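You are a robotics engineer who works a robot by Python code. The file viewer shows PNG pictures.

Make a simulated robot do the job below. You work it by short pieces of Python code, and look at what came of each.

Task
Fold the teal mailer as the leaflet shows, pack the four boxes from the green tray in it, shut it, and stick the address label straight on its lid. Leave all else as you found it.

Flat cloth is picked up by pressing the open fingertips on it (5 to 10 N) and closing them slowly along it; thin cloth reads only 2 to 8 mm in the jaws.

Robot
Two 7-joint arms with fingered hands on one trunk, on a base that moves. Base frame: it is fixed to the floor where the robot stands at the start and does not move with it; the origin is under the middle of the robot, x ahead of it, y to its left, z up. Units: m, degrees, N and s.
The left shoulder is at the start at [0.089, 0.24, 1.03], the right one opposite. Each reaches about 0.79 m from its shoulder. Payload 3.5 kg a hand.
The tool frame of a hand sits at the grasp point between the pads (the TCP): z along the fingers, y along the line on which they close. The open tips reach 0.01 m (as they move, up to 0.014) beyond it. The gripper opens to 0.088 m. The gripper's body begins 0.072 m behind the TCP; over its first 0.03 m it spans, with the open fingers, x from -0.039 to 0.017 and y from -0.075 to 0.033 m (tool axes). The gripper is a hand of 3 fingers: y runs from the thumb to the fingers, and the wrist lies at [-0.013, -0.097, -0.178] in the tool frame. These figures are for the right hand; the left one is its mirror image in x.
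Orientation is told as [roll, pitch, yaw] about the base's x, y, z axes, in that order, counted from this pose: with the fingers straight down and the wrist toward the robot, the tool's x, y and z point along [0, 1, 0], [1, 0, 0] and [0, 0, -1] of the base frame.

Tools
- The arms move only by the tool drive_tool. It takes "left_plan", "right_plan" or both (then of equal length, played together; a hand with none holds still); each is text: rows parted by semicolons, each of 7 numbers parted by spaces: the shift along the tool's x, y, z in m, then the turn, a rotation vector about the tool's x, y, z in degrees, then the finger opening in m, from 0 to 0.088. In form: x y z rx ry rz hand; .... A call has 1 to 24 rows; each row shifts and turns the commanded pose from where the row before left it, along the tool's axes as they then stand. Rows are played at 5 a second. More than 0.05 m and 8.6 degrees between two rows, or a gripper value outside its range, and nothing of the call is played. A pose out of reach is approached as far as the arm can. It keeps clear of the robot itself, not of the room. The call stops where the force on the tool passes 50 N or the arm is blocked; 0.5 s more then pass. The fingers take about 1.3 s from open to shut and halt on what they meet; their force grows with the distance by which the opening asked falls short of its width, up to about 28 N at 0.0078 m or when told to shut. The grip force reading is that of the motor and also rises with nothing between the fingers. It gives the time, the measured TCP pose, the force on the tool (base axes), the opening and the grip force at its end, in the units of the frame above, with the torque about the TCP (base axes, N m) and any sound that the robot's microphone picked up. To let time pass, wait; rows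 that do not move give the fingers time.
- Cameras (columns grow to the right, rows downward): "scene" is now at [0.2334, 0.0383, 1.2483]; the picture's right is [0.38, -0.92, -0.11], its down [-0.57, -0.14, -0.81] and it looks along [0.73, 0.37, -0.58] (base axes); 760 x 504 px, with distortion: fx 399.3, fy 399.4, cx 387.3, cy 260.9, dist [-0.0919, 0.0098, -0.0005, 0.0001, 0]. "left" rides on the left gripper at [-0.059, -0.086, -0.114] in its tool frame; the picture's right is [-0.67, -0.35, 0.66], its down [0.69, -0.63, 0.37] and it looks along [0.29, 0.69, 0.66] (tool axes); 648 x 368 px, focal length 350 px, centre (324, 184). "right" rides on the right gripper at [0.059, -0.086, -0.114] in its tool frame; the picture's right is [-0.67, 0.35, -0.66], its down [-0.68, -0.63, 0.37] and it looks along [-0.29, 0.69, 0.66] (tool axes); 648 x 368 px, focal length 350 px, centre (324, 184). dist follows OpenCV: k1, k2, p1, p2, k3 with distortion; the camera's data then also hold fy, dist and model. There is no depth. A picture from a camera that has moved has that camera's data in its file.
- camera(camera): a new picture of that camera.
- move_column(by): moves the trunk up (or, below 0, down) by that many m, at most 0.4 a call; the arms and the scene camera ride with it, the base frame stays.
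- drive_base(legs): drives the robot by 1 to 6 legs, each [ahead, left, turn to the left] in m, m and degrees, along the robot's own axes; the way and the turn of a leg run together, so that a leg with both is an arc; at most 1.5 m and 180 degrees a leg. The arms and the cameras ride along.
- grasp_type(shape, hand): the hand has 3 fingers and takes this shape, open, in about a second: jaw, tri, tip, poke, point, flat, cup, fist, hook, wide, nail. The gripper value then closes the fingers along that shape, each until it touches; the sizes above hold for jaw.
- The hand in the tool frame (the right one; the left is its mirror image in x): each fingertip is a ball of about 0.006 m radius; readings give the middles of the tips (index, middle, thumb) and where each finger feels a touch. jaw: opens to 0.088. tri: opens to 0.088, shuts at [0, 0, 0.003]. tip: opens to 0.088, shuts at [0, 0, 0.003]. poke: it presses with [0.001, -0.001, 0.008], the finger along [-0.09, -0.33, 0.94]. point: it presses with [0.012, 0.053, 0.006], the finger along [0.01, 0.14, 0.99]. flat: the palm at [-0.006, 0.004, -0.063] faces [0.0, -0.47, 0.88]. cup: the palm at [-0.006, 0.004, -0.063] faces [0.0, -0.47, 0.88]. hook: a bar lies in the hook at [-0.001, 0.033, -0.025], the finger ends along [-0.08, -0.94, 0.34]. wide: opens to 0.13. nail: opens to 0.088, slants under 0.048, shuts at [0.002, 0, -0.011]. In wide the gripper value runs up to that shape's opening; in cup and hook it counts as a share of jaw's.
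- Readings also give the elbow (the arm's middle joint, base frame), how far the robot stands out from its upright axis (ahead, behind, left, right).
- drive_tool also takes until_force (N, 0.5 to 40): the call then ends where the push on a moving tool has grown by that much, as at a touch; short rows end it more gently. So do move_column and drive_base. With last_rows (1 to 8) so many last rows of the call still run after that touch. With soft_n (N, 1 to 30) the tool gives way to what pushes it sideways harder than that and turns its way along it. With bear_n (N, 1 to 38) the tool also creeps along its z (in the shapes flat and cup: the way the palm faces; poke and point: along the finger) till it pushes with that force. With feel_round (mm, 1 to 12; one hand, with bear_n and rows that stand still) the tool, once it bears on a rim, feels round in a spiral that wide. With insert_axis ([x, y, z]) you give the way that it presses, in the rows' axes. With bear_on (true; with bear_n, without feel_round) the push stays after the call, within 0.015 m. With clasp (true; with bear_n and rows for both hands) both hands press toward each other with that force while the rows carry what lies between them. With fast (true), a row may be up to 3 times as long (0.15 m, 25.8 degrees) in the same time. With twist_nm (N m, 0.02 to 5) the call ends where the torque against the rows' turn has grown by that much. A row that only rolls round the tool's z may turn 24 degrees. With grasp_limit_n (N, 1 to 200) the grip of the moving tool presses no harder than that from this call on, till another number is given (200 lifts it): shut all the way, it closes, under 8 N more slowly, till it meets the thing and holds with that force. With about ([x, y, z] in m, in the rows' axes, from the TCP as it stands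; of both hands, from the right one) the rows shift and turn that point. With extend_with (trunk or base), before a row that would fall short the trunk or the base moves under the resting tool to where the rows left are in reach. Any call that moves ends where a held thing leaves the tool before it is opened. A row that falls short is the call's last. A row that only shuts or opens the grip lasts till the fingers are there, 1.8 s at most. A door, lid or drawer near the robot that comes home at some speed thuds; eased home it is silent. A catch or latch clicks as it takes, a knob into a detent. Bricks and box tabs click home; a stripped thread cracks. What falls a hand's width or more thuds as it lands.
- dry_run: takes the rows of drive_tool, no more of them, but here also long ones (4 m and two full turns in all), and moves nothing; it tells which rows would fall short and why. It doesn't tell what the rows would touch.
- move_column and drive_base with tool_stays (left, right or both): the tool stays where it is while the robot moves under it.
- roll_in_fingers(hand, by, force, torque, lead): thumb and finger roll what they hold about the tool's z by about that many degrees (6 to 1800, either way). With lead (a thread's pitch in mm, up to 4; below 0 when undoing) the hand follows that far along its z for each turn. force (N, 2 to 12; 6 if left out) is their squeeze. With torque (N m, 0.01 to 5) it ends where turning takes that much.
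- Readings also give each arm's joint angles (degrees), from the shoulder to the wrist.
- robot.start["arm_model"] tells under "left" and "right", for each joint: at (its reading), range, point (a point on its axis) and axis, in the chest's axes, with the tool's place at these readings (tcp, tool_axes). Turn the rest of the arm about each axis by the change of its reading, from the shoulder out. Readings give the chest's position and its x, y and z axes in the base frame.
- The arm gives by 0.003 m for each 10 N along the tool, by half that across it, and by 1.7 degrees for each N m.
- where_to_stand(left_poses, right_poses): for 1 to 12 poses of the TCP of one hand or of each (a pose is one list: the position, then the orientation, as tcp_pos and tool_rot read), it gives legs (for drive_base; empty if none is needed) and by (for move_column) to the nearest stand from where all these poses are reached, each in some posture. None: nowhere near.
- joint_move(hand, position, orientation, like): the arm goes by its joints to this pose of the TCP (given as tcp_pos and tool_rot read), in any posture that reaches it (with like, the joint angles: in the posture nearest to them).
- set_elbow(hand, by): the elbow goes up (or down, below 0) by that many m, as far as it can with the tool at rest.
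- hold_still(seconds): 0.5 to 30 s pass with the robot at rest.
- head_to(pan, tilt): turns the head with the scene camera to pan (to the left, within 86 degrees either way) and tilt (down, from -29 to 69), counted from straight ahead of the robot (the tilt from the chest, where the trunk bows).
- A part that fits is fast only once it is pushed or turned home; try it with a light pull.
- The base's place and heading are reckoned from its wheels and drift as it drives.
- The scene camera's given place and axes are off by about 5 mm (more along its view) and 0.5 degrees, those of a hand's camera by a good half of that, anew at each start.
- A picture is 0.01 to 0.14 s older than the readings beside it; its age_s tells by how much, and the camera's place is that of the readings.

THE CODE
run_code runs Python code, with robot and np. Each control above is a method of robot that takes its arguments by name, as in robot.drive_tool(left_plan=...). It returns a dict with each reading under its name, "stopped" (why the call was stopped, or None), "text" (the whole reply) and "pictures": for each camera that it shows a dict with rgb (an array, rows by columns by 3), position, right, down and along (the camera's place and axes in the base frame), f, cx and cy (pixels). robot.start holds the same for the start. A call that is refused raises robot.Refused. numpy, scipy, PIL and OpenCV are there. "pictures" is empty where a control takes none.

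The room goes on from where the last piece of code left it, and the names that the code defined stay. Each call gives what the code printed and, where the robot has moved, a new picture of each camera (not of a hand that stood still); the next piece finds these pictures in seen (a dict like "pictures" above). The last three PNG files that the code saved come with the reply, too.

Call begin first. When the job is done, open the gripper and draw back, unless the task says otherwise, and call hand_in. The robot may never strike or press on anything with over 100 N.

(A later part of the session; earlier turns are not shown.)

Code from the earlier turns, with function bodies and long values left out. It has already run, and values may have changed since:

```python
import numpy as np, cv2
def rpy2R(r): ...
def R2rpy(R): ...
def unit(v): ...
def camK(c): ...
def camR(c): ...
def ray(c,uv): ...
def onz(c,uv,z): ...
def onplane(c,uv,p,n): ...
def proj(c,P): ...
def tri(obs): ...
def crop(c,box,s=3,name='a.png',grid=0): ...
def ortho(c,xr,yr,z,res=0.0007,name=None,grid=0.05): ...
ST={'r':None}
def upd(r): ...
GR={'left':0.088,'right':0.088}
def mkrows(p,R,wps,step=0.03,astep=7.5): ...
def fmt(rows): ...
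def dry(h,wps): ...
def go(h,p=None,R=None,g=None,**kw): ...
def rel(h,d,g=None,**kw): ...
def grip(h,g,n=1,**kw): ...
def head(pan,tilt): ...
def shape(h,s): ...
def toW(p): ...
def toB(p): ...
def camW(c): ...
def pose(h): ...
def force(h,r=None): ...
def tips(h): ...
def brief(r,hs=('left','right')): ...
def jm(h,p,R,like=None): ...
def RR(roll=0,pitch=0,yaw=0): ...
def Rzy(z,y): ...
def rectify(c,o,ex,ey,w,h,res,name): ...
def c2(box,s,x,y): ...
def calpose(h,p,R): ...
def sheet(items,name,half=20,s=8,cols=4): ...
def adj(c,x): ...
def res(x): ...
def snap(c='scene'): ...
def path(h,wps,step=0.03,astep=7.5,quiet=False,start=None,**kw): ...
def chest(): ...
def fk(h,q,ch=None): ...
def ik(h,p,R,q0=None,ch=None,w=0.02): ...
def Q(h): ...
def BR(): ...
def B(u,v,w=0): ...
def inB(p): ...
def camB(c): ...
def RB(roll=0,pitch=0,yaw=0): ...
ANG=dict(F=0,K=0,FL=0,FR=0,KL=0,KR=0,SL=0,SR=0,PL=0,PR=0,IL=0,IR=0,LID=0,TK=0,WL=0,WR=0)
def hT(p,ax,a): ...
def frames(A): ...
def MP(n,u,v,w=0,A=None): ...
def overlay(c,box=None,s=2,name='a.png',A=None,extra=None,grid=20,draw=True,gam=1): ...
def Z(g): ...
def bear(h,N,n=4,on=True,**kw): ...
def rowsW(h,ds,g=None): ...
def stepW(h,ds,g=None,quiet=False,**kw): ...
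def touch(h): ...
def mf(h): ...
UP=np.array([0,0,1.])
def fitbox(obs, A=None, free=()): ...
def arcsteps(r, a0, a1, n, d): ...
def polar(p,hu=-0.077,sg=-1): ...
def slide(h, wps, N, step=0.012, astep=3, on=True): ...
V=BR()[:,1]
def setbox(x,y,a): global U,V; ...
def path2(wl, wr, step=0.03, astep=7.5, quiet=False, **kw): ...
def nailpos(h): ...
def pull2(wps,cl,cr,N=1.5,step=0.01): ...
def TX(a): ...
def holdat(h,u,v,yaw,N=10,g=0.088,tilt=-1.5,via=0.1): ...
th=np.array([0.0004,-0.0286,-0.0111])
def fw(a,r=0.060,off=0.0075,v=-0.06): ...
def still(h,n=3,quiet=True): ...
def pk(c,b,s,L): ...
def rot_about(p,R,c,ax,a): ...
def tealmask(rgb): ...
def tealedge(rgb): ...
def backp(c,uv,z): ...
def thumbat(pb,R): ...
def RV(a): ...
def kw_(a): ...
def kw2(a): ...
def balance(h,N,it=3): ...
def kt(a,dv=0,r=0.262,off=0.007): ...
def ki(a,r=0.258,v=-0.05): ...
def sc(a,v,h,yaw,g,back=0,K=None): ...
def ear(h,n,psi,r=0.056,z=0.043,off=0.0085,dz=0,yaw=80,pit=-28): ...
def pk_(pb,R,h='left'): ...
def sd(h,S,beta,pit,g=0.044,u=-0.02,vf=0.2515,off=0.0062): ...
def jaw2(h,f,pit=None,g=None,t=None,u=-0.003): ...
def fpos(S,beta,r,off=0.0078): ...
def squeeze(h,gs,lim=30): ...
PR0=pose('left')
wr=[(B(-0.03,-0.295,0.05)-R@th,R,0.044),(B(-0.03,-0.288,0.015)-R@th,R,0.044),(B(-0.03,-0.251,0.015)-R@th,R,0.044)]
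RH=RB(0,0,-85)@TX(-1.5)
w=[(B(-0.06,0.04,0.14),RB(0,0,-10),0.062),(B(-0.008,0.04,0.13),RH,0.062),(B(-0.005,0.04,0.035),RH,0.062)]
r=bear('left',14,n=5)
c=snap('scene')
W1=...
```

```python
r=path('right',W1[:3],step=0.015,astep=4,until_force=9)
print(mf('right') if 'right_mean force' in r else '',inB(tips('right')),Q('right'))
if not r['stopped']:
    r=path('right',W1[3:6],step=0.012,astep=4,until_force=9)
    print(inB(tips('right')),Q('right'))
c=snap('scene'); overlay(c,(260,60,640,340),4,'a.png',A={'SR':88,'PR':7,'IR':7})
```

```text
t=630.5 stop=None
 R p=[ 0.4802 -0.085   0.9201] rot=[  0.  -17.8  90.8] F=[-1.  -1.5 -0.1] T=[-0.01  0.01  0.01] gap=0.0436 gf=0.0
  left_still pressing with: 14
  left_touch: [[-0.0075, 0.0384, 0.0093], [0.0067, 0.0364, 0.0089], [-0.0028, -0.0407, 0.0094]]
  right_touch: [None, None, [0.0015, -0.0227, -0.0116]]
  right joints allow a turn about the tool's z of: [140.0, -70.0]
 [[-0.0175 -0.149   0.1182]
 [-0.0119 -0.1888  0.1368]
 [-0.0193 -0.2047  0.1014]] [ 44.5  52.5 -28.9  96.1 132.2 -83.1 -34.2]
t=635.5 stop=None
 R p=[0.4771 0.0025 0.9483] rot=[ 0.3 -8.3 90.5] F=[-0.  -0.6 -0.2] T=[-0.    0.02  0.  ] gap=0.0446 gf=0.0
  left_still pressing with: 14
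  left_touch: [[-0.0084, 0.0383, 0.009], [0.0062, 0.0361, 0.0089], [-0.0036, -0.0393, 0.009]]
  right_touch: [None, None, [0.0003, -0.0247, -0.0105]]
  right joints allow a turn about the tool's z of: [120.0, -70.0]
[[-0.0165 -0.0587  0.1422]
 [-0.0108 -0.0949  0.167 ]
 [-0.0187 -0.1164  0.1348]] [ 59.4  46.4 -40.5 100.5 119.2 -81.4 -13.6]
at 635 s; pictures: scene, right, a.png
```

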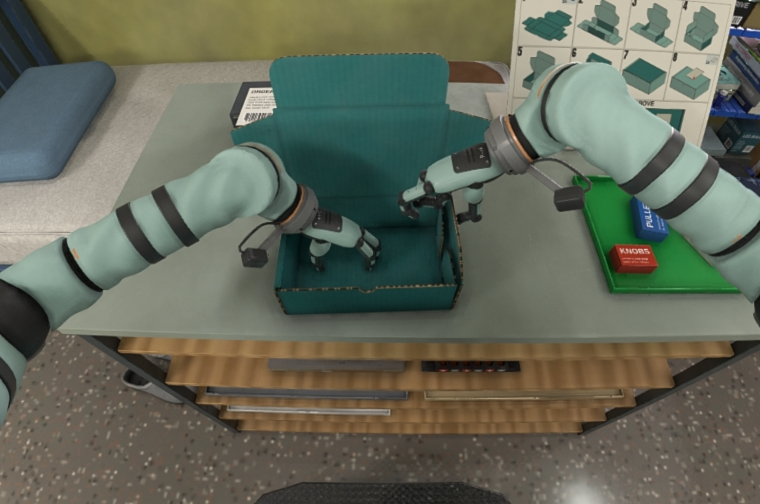

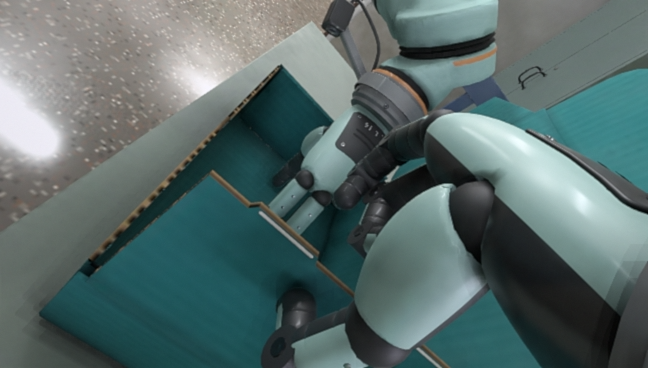

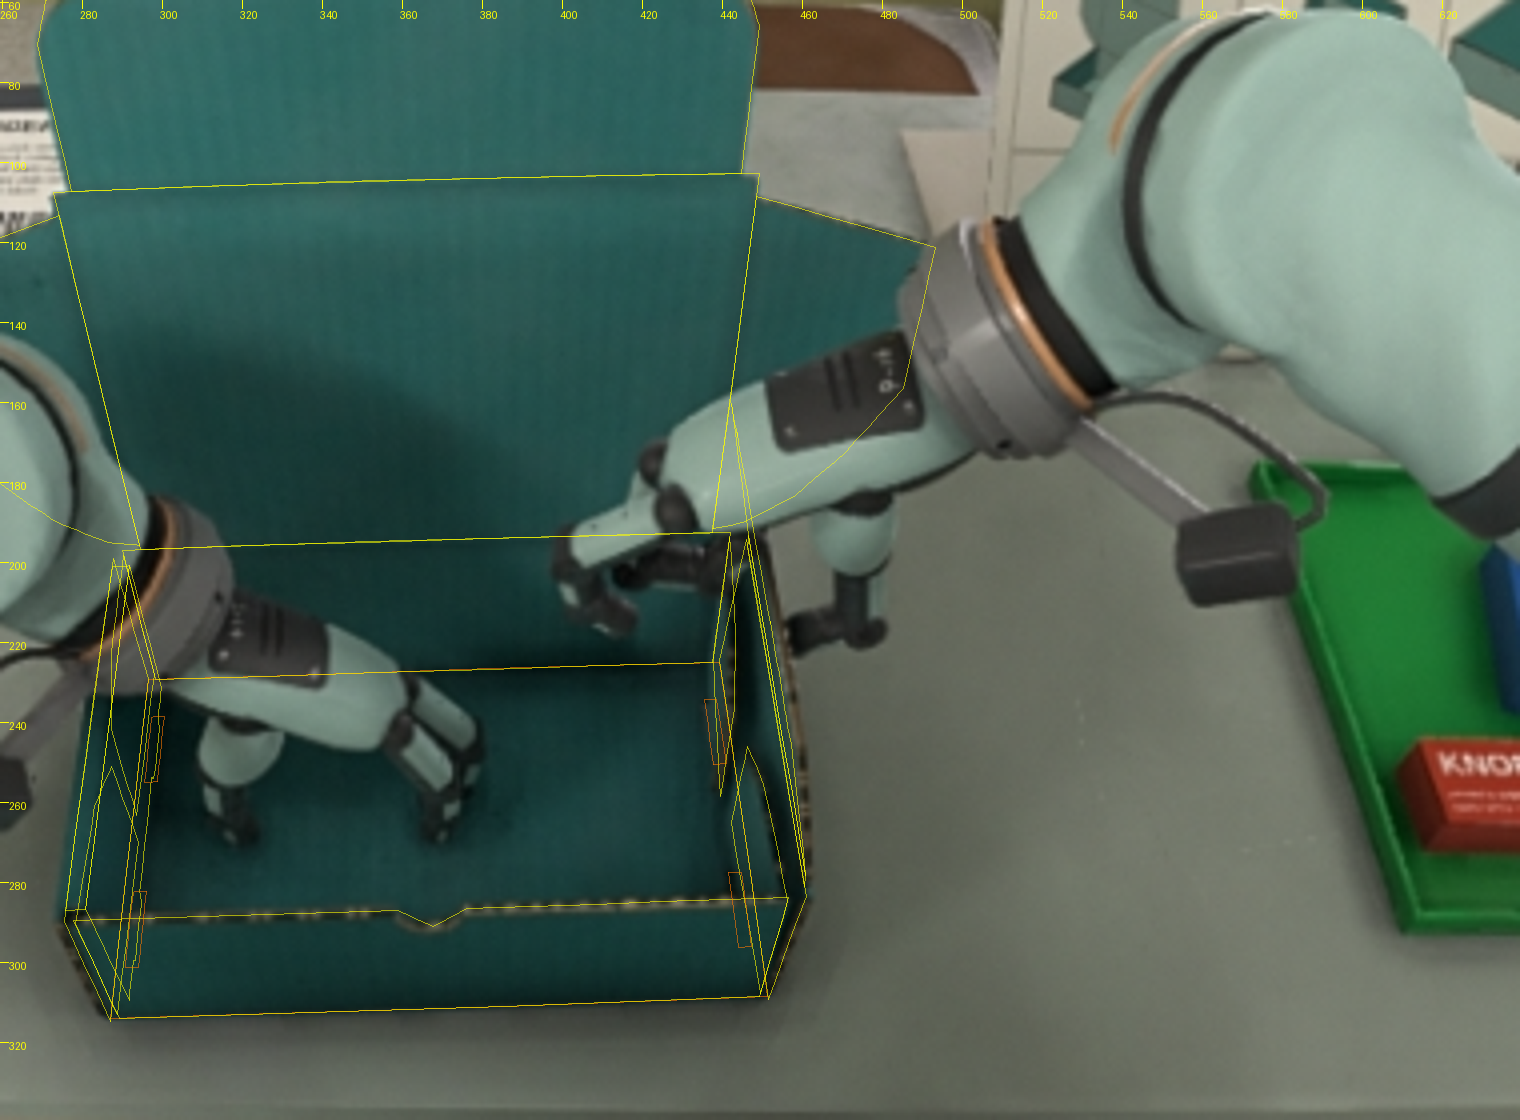

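```python
r=path('right',W1[6:],step=0.008,astep=4,until_force=9)
print(inB(tips('right')),Q('right'))
c=snap('scene'); overlay(c,(260,60,640,340),4,'a.png',A={'SR':90,'PR':37,'IR':37})
if not r['stopped']:
    r=path('right',[sd('right',88,50,-3,0.03),sd('right',78,40,-8),sd('right',62,30,-12)],step=0.012,astep=4)
    r=stepW('right',[-V*0.015+UP*0.004,-V*0.01+UP*0.015,UP*0.025,UP*0.02])
    c=snap('scene'); overlay(c,(260,60,640,340),4,'b.png',A={'SR':58,'PR':32,'IR':8})
```

```text
t=638.5 stop=None
 R p=[0.4748 0.0425 0.9066] rot=[-0.3  0.1 90.3] F=[0.3 0.8 2.4] T=[-0.   -0.01 -0.01] gap=0.0192 gf=0.0
  left_still pressing with: 14
  left_touch: [[-0.0087, 0.0374, 0.0097], [0.0073, 0.0359, 0.0092], [-0.003, -0.0394, 0.0091]]
  right_touch: [None, None, [-0.0006, -0.0094, -0.0076]]
  right joints allow a turn about the tool's z of: [120.0, -90.0]
[[-0.0201 -0.0308  0.0977]
 [-0.0113 -0.0485  0.1301]
 [-0.0219 -0.059   0.0996]] [ 64.1  39.  -49.5  97.6 108.6 -81.8  -6.1]
t=640.9 stop=None
 R p=[ 0.4787 -0.038   0.9423] rot=[  0.2 -11.9  90.3] F=[0.3 0.3 0.5] T=[ 0.    0.01 -0.04] gap=0.0427 gf=0.1
  left_still pressing with: 14
  left_touch: [[-0.0074, 0.0374, 0.0089], [0.0079, 0.0352, 0.0089], [-0.0032, -0.0392, 0.0087]]
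  right joints allow a turn about the tool's z of: [130.0, -70.0]
t=642.1 stop=None
 R p=[ 0.4795 -0.063   1.005 ] rot=[  0.3 -11.8  90.3] F=[ 0.6  0.4 -0.1] T=[ 0.04  0.01 -0.03] gap=0.0427 gf=0.1
  left_still pressing with: 14
  left_touch: [[-0.008, 0.0381, 0.0086], [0.0073, 0.036, 0.0091], [-0.0026, -0.0403, 0.01]]
  right joints allow a turn about the tool's z of: [140.0, -50.0]
at 642 s; pictures: scene, right, a.png, b.png
```

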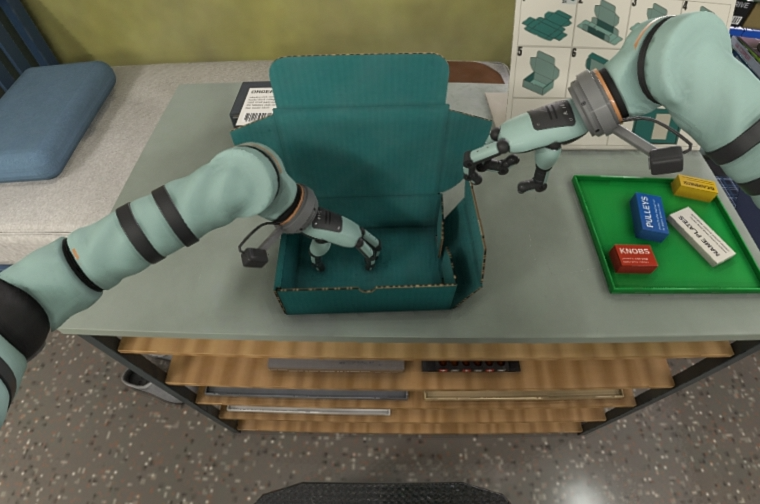

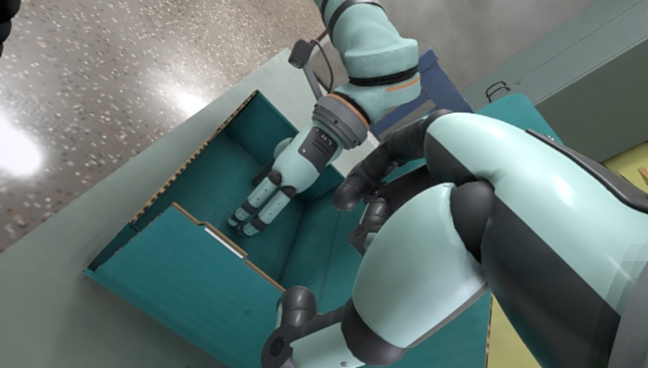

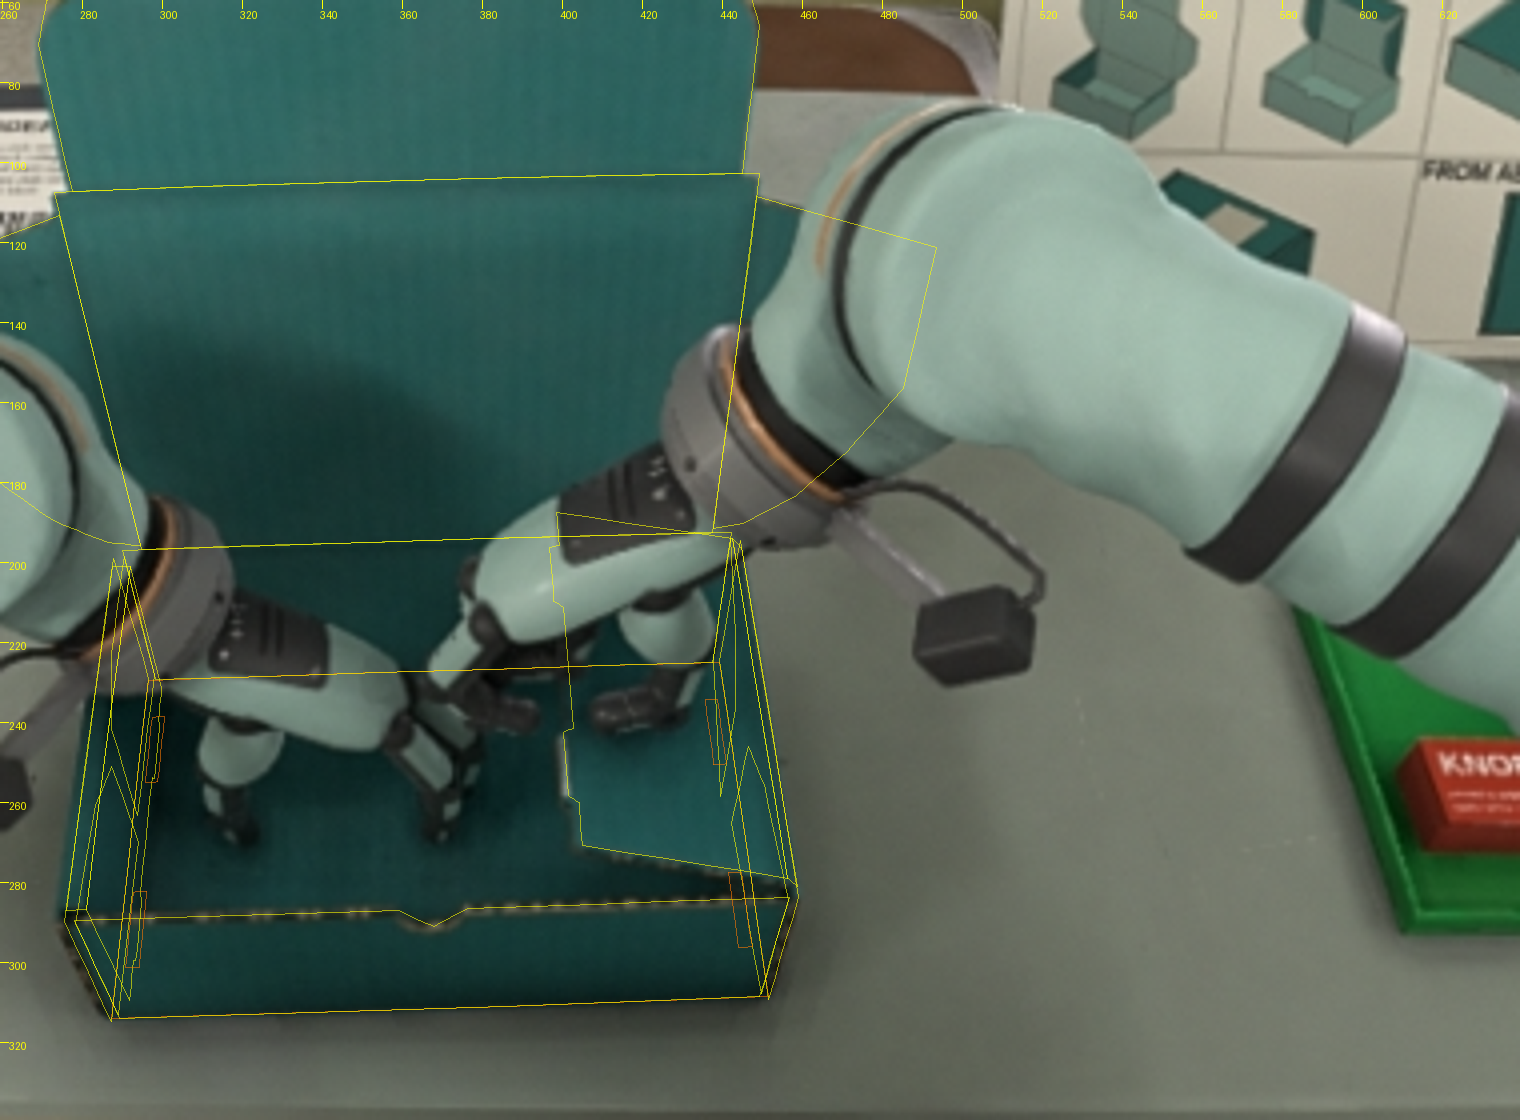

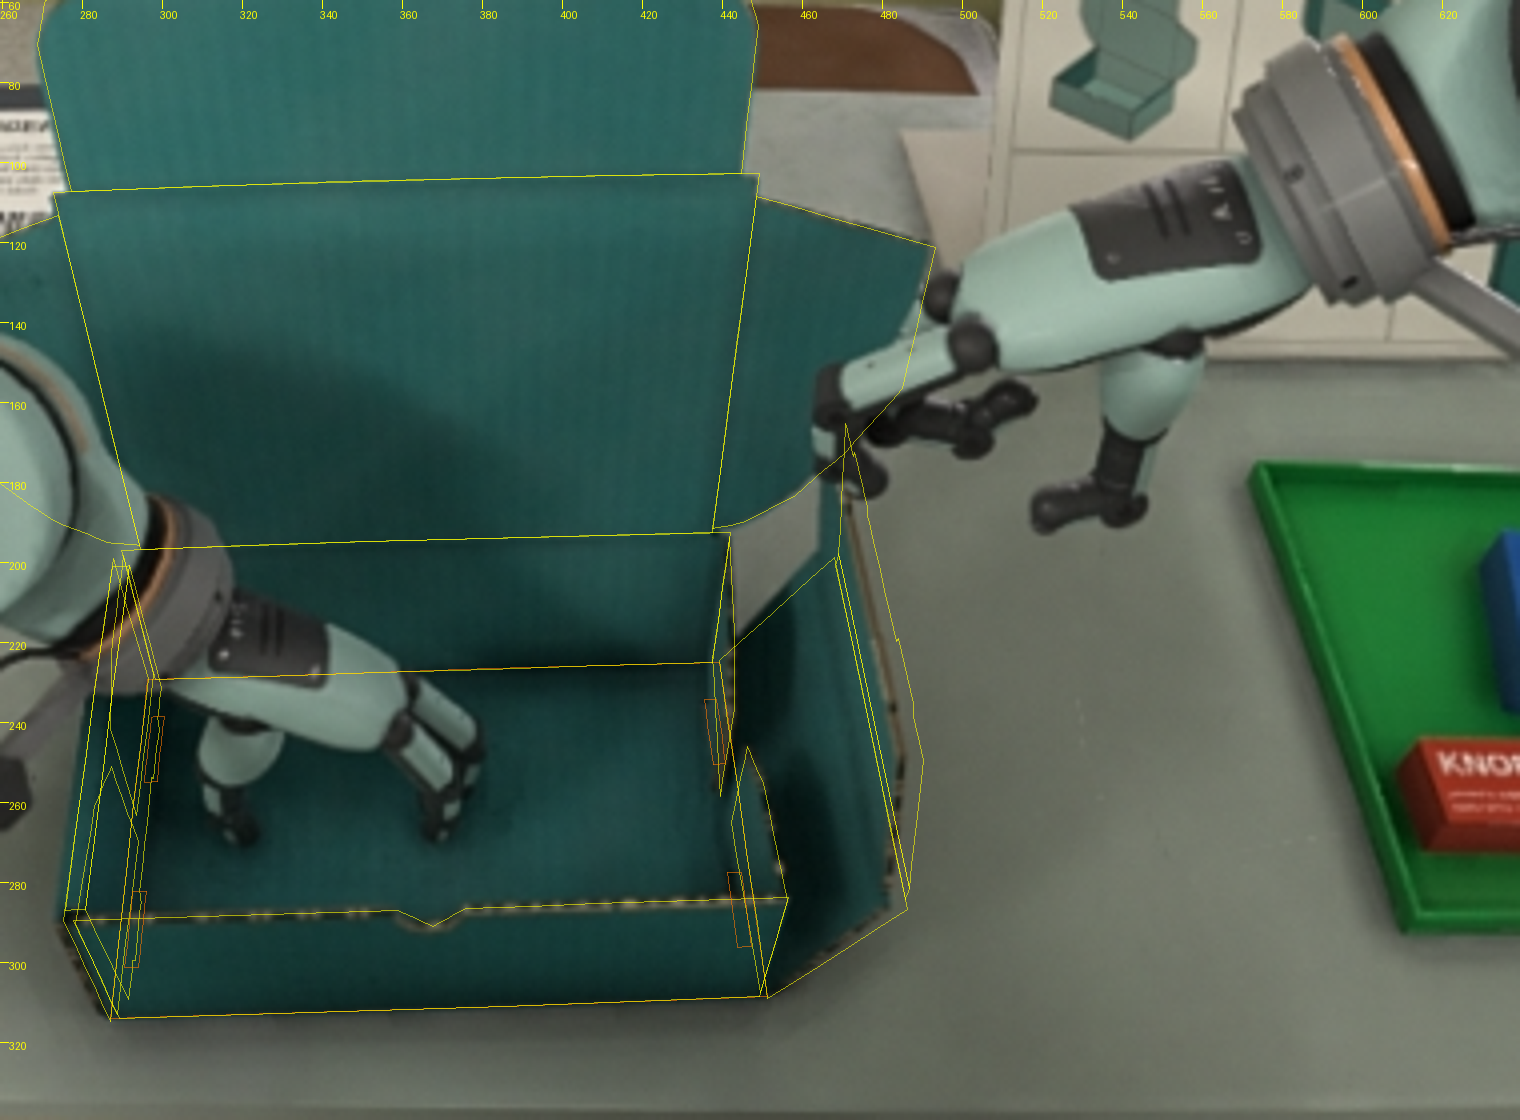

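```python
r=stepW('right',[-V*0.03+UP*0.005])
shape('right','jaw')
h='right'
J=[jaw2(h,fpos(62,37,0.05,0.035),-35,0.06),jaw2(h,fpos(62,37,0.05,0.012),-35,0.06),jaw2(h,fpos(67,42,0.05),-35,0.06),jaw2(h,fpos(75,45,0.05),-35,0.06),jaw2(h,fpos(85,50,0.05),-33,0.06),jaw2(h,fpos(90,58,0.05),-31,0.06),jaw2(h,fpos(90,72,0.05),-28,0.06),jaw2(h,fpos(90,90,0.05),t=(-0.009,0.058))]
J0=(J[0][0]+UP*0.045-V*0.01,J[0][1],0.06)
for w in [J0]+J:
    p,R,g=w
    print(inB(p).round(3),round(g,3),'f',inB(p+R@np.array([0,g/2+0.006,0.003])).round(3),'t',inB(p+R@np.array([0,-g/2-0.006,0.003])).round(3),'cam',inB(p+R@np.array([0.059,-0.086,-0.114])).round(3))
print(dry(h,[J0]+J))
print(inB(tips(h)))
```

```text
t=642.9 stop=None
 R p=[ 0.4787 -0.0926  1.01  ] rot=[  0.2 -11.8  90.2] F=[0.4 0.1 0. ] T=[0.01 0.01 0.02] gap=0.0427 gf=0.0
  left_still pressing with: 14
  left_touch: [[-0.009, 0.0378, 0.0092], [0.007, 0.0359, 0.0087], [-0.0026, -0.0407, 0.0092]]
  right joints allow a turn about the tool's z of: [140.0, -40.0]
[-0.005 -0.219  0.152] 0.06 f [-0.005 -0.188  0.17 ] t [-0.005 -0.247  0.129] cam [-0.064 -0.355  0.196]
[-0.005 -0.209  0.107] 0.06 f [-0.005 -0.178  0.125] t [-0.005 -0.237  0.084] cam [-0.064 -0.345  0.151]
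[-0.005 -0.186  0.104] 0.06 f [-0.005 -0.155  0.122] t [-0.005 -0.214  0.081] cam [-0.064 -0.322  0.148]
[-0.005 -0.167  0.105] 0.06 f [-0.005 -0.135  0.123] t [-0.005 -0.194  0.082] cam [-0.064 -0.302  0.149]
[-0.005 -0.147  0.105] 0.06 f [-0.005 -0.115  0.123] t [-0.005 -0.174  0.082] cam [-0.064 -0.282  0.149]
[-0.005 -0.122  0.101] 0.06 f [-0.005 -0.09   0.118] t [-0.005 -0.151  0.079] cam [-0.064 -0.256  0.15 ]
[-0.005 -0.107  0.094] 0.06 f [-0.005 -0.075  0.11 ] t [-0.005 -0.136  0.073] cam [-0.064 -0.239  0.148]
[-0.005 -0.1    0.085] 0.06 f [-0.005 -0.067  0.099] t [-0.005 -0.13   0.065] cam [-0.064 -0.23   0.145]
[-0.005 -0.095  0.073] 0.057 f [-0.005 -0.061  0.082] t [-0.005 -0.126  0.058] cam [-0.064 -0.215  0.15 ]
every row is in reach
right fingertips at the last pose, as now bent (base frame): [[0.528, 0.095, 0.908], [0.541, 0.097, 0.906], [0.569, 0.013, 0.875]]
[[-0.023  -0.1327  0.1968]
 [-0.01   -0.1364  0.1951]
 [-0.0229 -0.2293  0.177 ]]
at 644 s; pictures: scene, right
```

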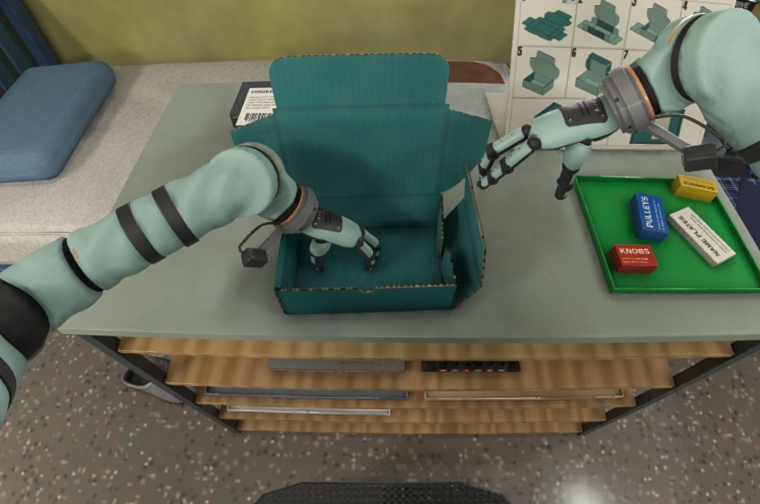

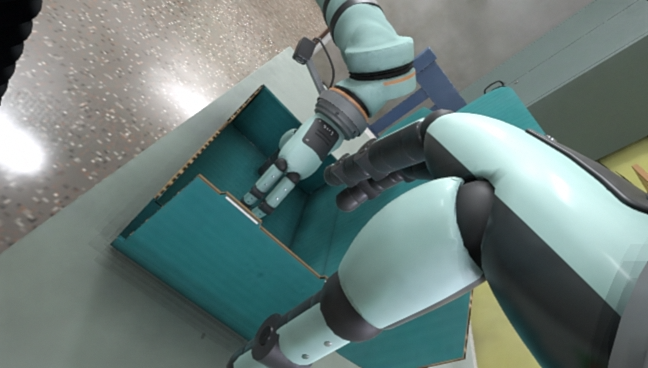

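```python
r=path(h,[J0,J[0]],step=0.025); print(Q(h))
r=path(h,J[1:],step=0.01,astep=4,until_force=10)
still(h,4); print(inB(tips(h)),mf(h),Q(h))
c=snap('scene'); overlay(c,(260,60,640,340),4,'a.png',A={'SR':90,'PR':72,'IR':18})
```

```text
t=645.6 stop=None
 R p=[ 0.498  -0.1223  0.928 ] rot=[ -0.4 -35.   93.2] F=[0.1 0.1 1. ] T=[-0.03  0.    0.  ] gap=0.0605 gf=0.0
  left_still pressing with: 14
  left_touch: [[-0.0078, 0.0378, 0.0089], [0.0067, 0.0364, 0.0092], [-0.0032, -0.0414, 0.0086]]
  right joints allow a turn about the tool's z of: [70.0, -30.0]
[ 40.5  49.6 -21.5  81.5 152.8 -92.3 -49.7]
t=651.3 stop=None
 R p=[ 0.4872 -0.006   0.8933] rot=[ -0.1 -20.9  92.4] F=[ 0.4 -0.6  1.6] T=[0.05 0.   0.  ] gap=0.0586 gf=0.1
  left_still pressing with: 14
  left_touch: [[-0.0083, 0.0386, 0.0093], [0.0068, 0.0361, 0.0092], [-0.0027, -0.0413, 0.0094]]
  right_touch: [None, [-0.0091, 0.0346, 0.0096], None]
  right joints allow a turn about the tool's z of: [140.0, -210.0]
[[-0.0129 -0.0598  0.0828]
 [ 0.0004 -0.0604  0.0829]
 [-0.0084 -0.1265  0.0575]] [-0.14 -0.35  1.43] [ 48.   41.7 -34.9  91.7 124.4 -76.8 -35.7]
at 653 s; pictures: scene, right, a.png
```

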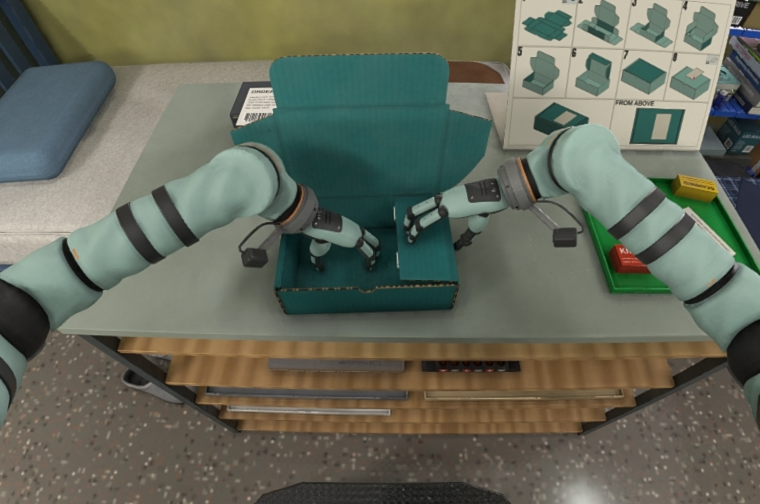

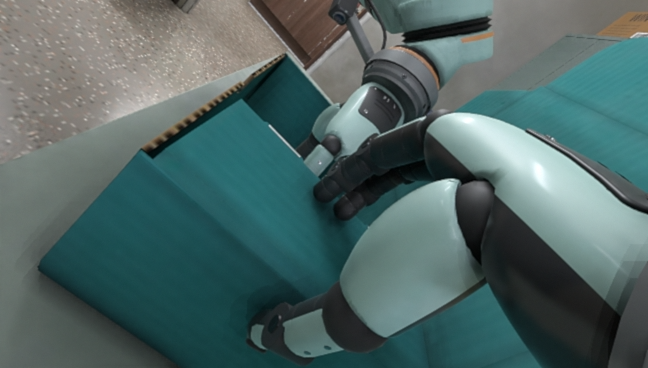

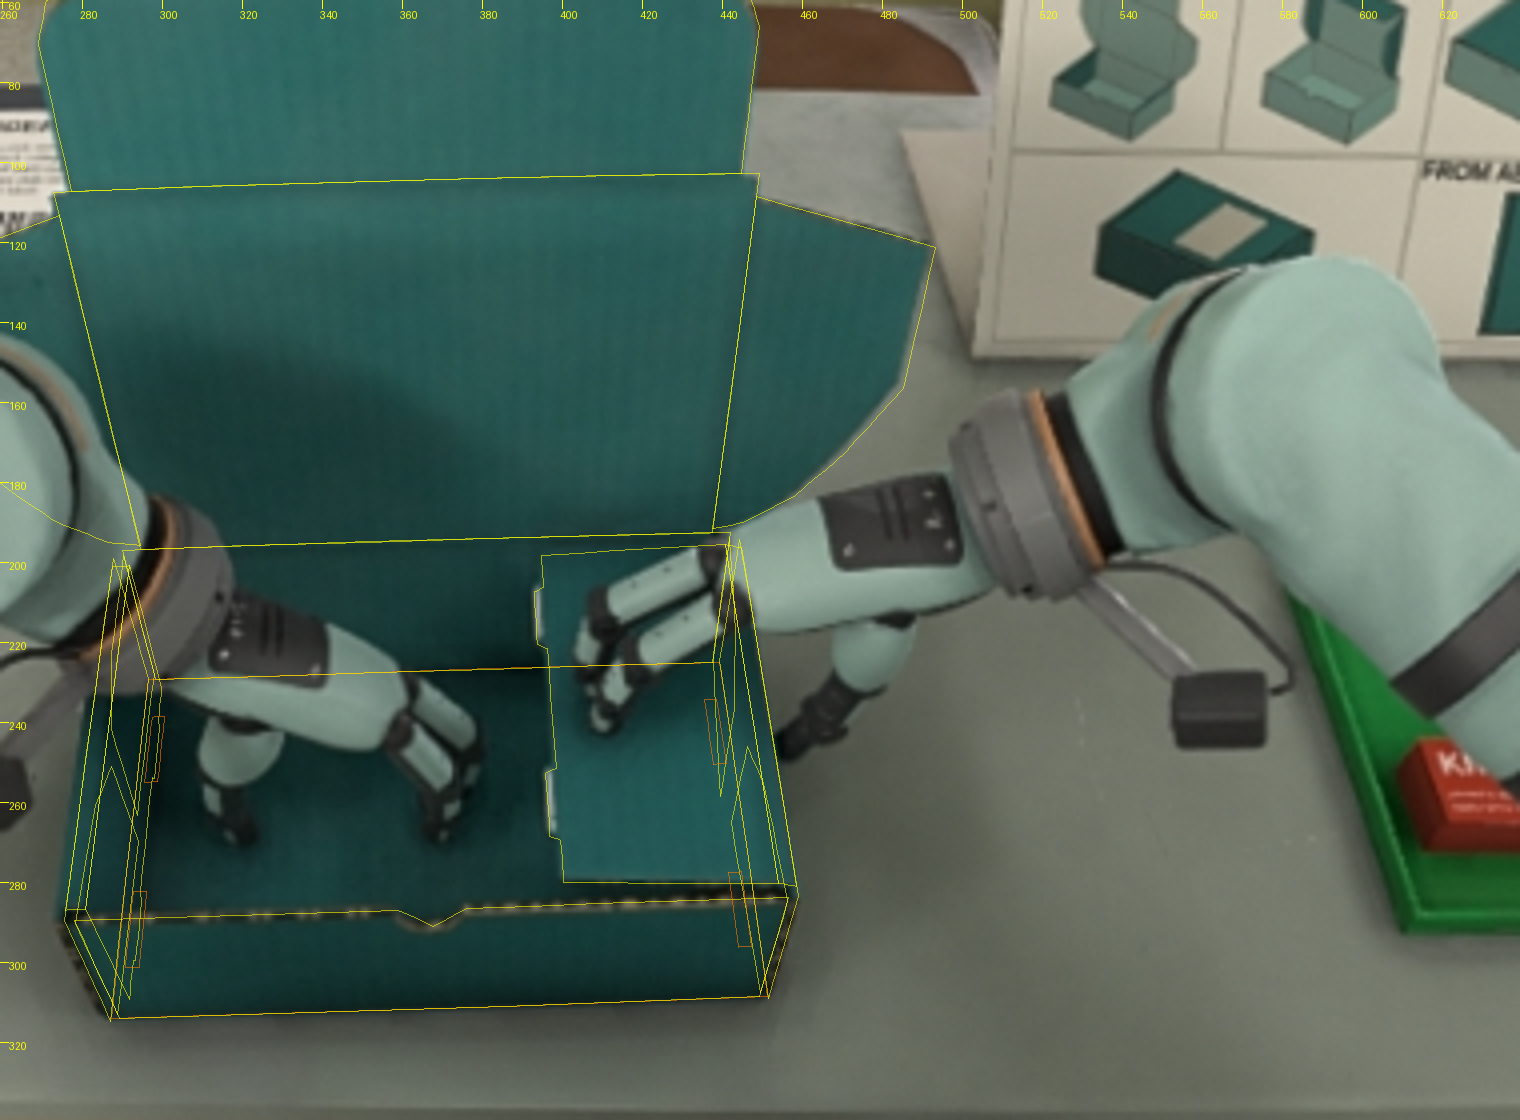

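```python
K2=[jaw2(h,fpos(90,90+ph,rr),t=(-0.0072,zt)) for ph,rr,zt in [(12,.05,.056),(25,.05,.052),(38,.048,.046),(50,.046,.041),(60,.045,.037),(70,.044,.034)]]
for w in K2: print(inB(w[0]).round(4),round(w[2],4))
r=path(h,K2[:3],step=0.006,astep=4,until_force=8,grasp_limit_n=30)
still(h,4); print(inB(tips(h)),mf(h))
if not r['stopped']:
    r=path(h,K2[3:],step=0.005,astep=4,until_force=8)
    still(h,4); print(inB(tips(h)),mf(h))
c=snap('scene'); overlay(c,(260,60,640,340),4,'a.png',A={'SR':90,'PR':90,'IR':70})
```

```text
[-0.005  -0.093   0.0663] 0.0533
[-0.005  -0.0936  0.0582] 0.0501
[-0.005  -0.0965  0.0506] 0.0439
[-0.005  -0.0999  0.0446] 0.0368
[-0.005  -0.103   0.0402] 0.0305
[-0.005  -0.1064  0.0369] 0.0236
t=654.7 stop=stopped in row 7 (right hand): the force on the tool changed by as much as was asked; the commanded pose now lies on the row's line, as far along as the tool got
 R p=[ 0.4929 -0.0101  0.8755] rot=[ 0.  -3.4 92.4] F=[ 0.2 -4.8  4.3] T=[0.   0.01 0.  ] gap=0.0334 gf=8.1
  left_still pressing with: 14
  left_touch: [[-0.0076, 0.0384, 0.0091], [0.0077, 0.0349, 0.0095], [-0.0032, -0.0406, 0.0097]]
  right_touch: [[0.0062, 0.018, 0.0075], None, [0.0009, -0.0203, 0.0021]]
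  right joints allow a turn about the tool's z of: [130.0, -220.0]
  stopped in row 7 (right hand): the force on the tool changed by as much as was asked; the commanded pose now lies on the row's line, as far along as the tool got
[[-0.0078 -0.072   0.0531]
 [ 0.0063 -0.0717  0.0537]
 [-0.0021 -0.1219  0.0502]] [-0.46 -3.38  3.64]
at 656 s; pictures: scene, right, a.png
```

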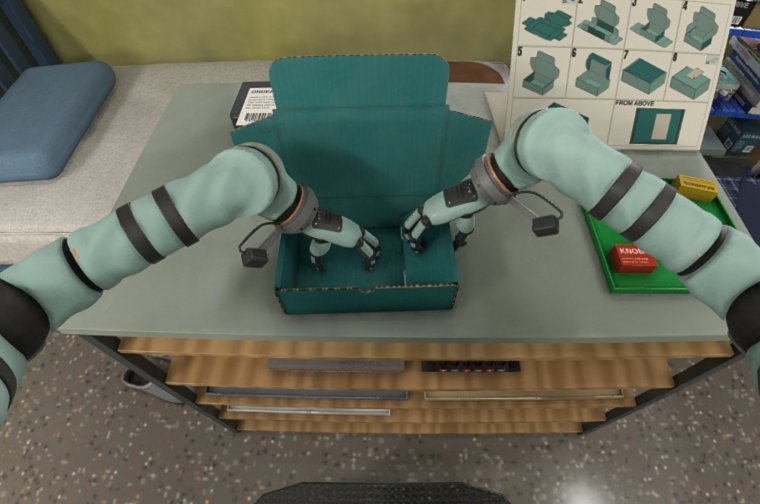

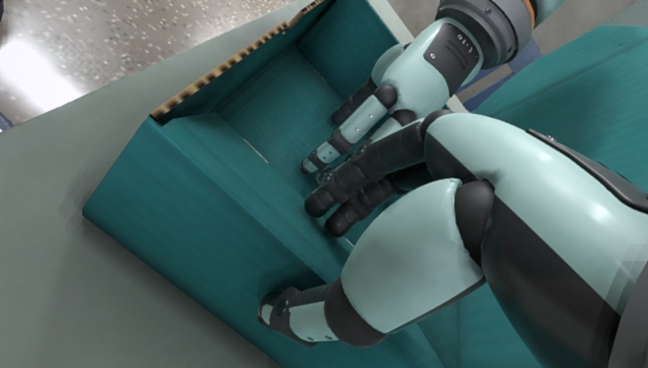

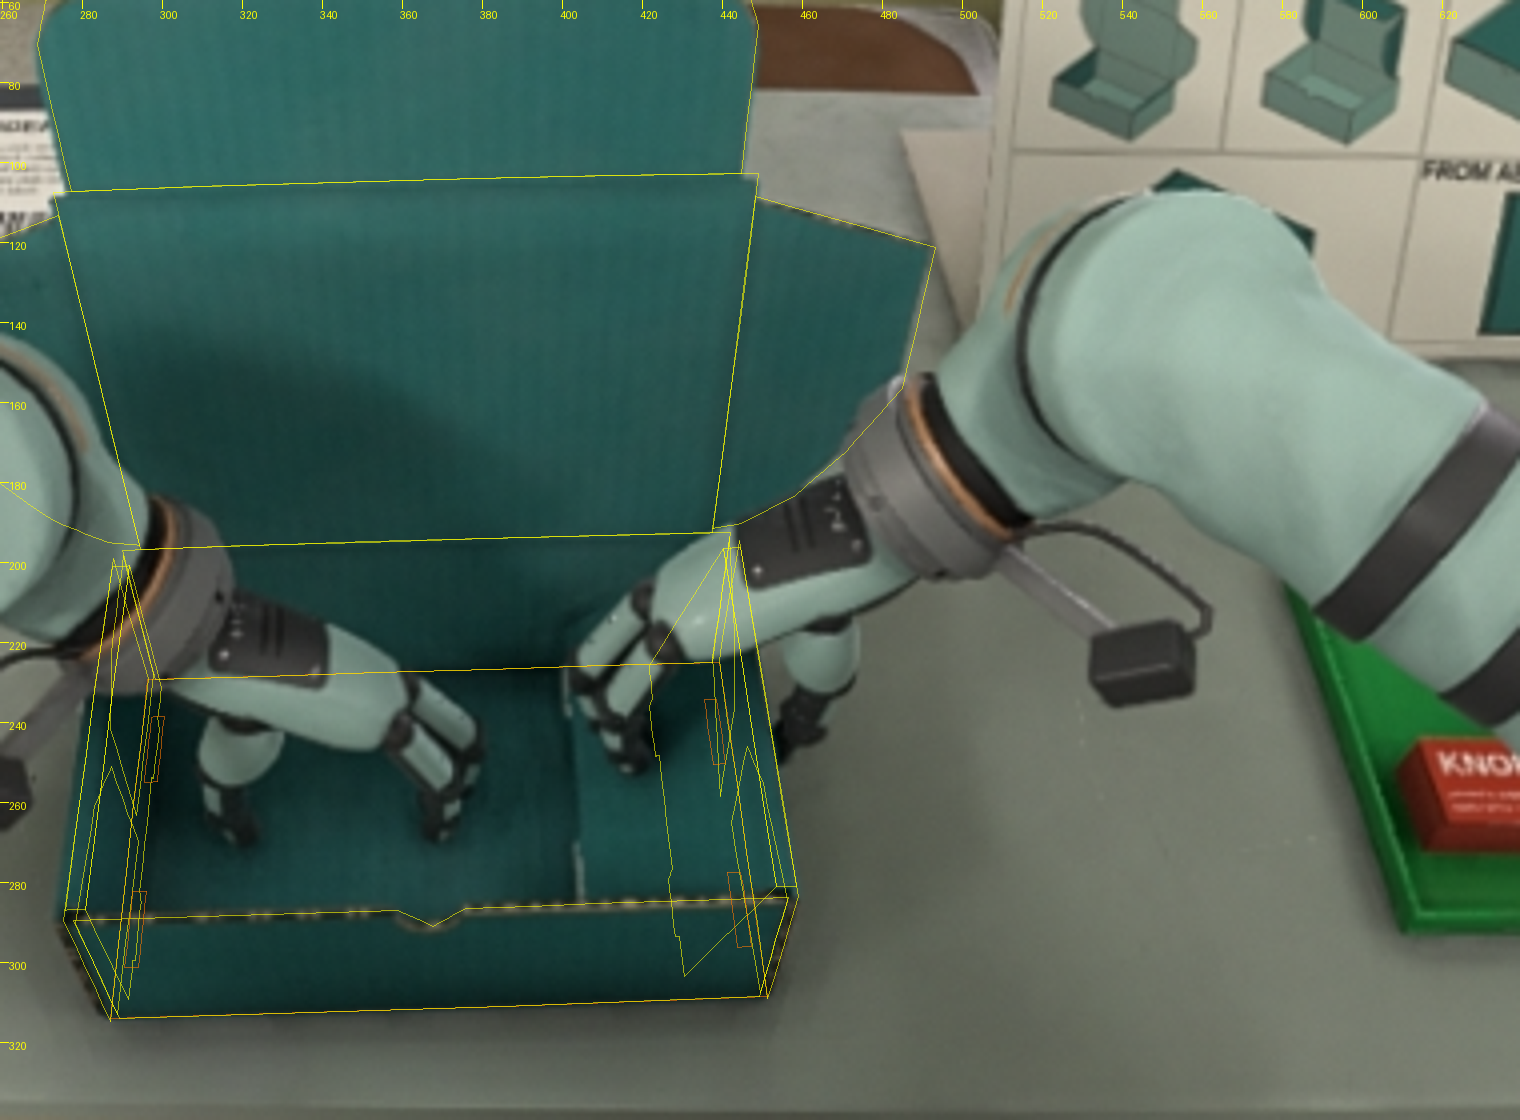

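```python
r=ST['r']; print(GR, r['right_finger_gap'], r['right_finger_force']); print(touch(h)); print(inB(pose(h)[0]))
print(r['text'][:1500])
```

```text
{'left': 0.062, 'right': np.float64(0.04391162793221534)} 0.0379 0.8
[None, array([ 0.0084, -0.0728,  0.0469]), array([-0.0025, -0.1174,  0.05  ])]
[-0.0023 -0.0956  0.0549]
time: 655.9
left_tcp_pos: [0.5005, 0.1773, 0.8313]
left_tool_rot: [0.5, -0.2, -63.1]
left_ft_force: [0.7, -0.2, 12.8]
left_mean force: [0.37, -0.25, 13.4]
left_still pressing with: 14
left_wrist_torque: [-0.06, -0.06, -0.01]
left_finger_gap: 0.0583
left_finger_force: 1.0
left_shape: jaw
left_fingertips: [[-0.0043, 0.0359, 0.003], [0.0086, 0.0366, 0.0031], [-0.0001, -0.0363, 0.0016]]
left_touch: [[-0.0081, 0.0373, 0.0089], [0.0073, 0.0366, 0.0081], [-0.0024, -0.0413, 0.0082]]
left_joint angles: [56.0, 40.9, -51.6, 93.4, 101.5, -71.7, -14.7]
left_elbow: [0.2094, 0.4039, 1.0099]
right_tcp_pos: [0.5537, 0.0561, 0.8752]
right_tool_rot: [0.1, -3.9, 113.6]
right_ft_force: [1.2, -1.6, 3.2]
right_mean force: [0.95, -3.28, 3.64]
right_wrist_torque: [0.03, -0.01, 0.01]
right_finger_gap: 0.0379
right_finger_force: 0.8
right_shape: jaw
right_fingertips: [[0.0056, 0.0234, 0.0034], [-0.0085, 0.0238, 0.0028], [-0.0003, -0.0266, 0.0029]]
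right_touch: [-, [-0.0106, 0.0222, 0.0095], [0.0001, -0.0221, 0.0034]]
right_joint angles: [56.7, 42.3, -44.8, 92.0, 114.7, -81.0, -22.8]
right_elbow: [0.491, -0.3007, 1.021]
right joints allow a turn about the tool's z of: [130.0, -220.0]
trunk travel left (down, up): [-0.226, 0.228]
robot x, y, heading: [0.0742, -0.0564, 21.4]
stands out: [0.561, 0.251, 0.449, 0.459]
chest position: [0.0851, -0.0504, 1.149]
chest axes: [[0.9213, 0.3628, -0.1402], [-0.3663, 0.9305, 0.0006], [0.1307, 0.0508, 0.9901]]
head pan, tilt: [0.1, 47.9]
at 656 s; pictures: none, as the robot has not moved
```

```python
for w in K2[2:]:
    r=path(h,[w],step=0.005,astep=4,until_force=10,quiet=True)
    st=r['stopped']
    r=still(h,4); print(inB(tips(h)).round(4).tolist(),mf(h),r['right_finger_gap'],r['right_finger_force'],st)
    if np.linalg.norm(mf(h))>12: break
c=snap('scene'); overlay(c,(260,60,640,340),4,'a.png',A={'SR':90,'PR':90,'IR':70})
```

```text
[[-0.0106, -0.0708, 0.0497], [0.0033, -0.0703, 0.0489], [-0.0047, -0.1222, 0.0469]] [1.38 0.   2.41] 0.0386 0.5 None
[[-0.0106, -0.0755, 0.0417], [0.0031, -0.0755, 0.0409], [-0.0055, -0.1236, 0.0411]] [0.09 0.48 2.79] 0.0357 0.7 None
[[-0.0114, -0.0829, 0.0373], [0.0021, -0.0832, 0.0368], [-0.0074, -0.1239, 0.0386]] [-0.16  0.2   2.01] 0.0293 0.5 None
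[[-0.0106, -0.0913, 0.0332], [0.0041, -0.0908, 0.0341], [-0.0048, -0.124, 0.0359]] [-0.38  0.65  2.42] 0.024 3.2 None
at 664 s; pictures: scene, right, a.png
```

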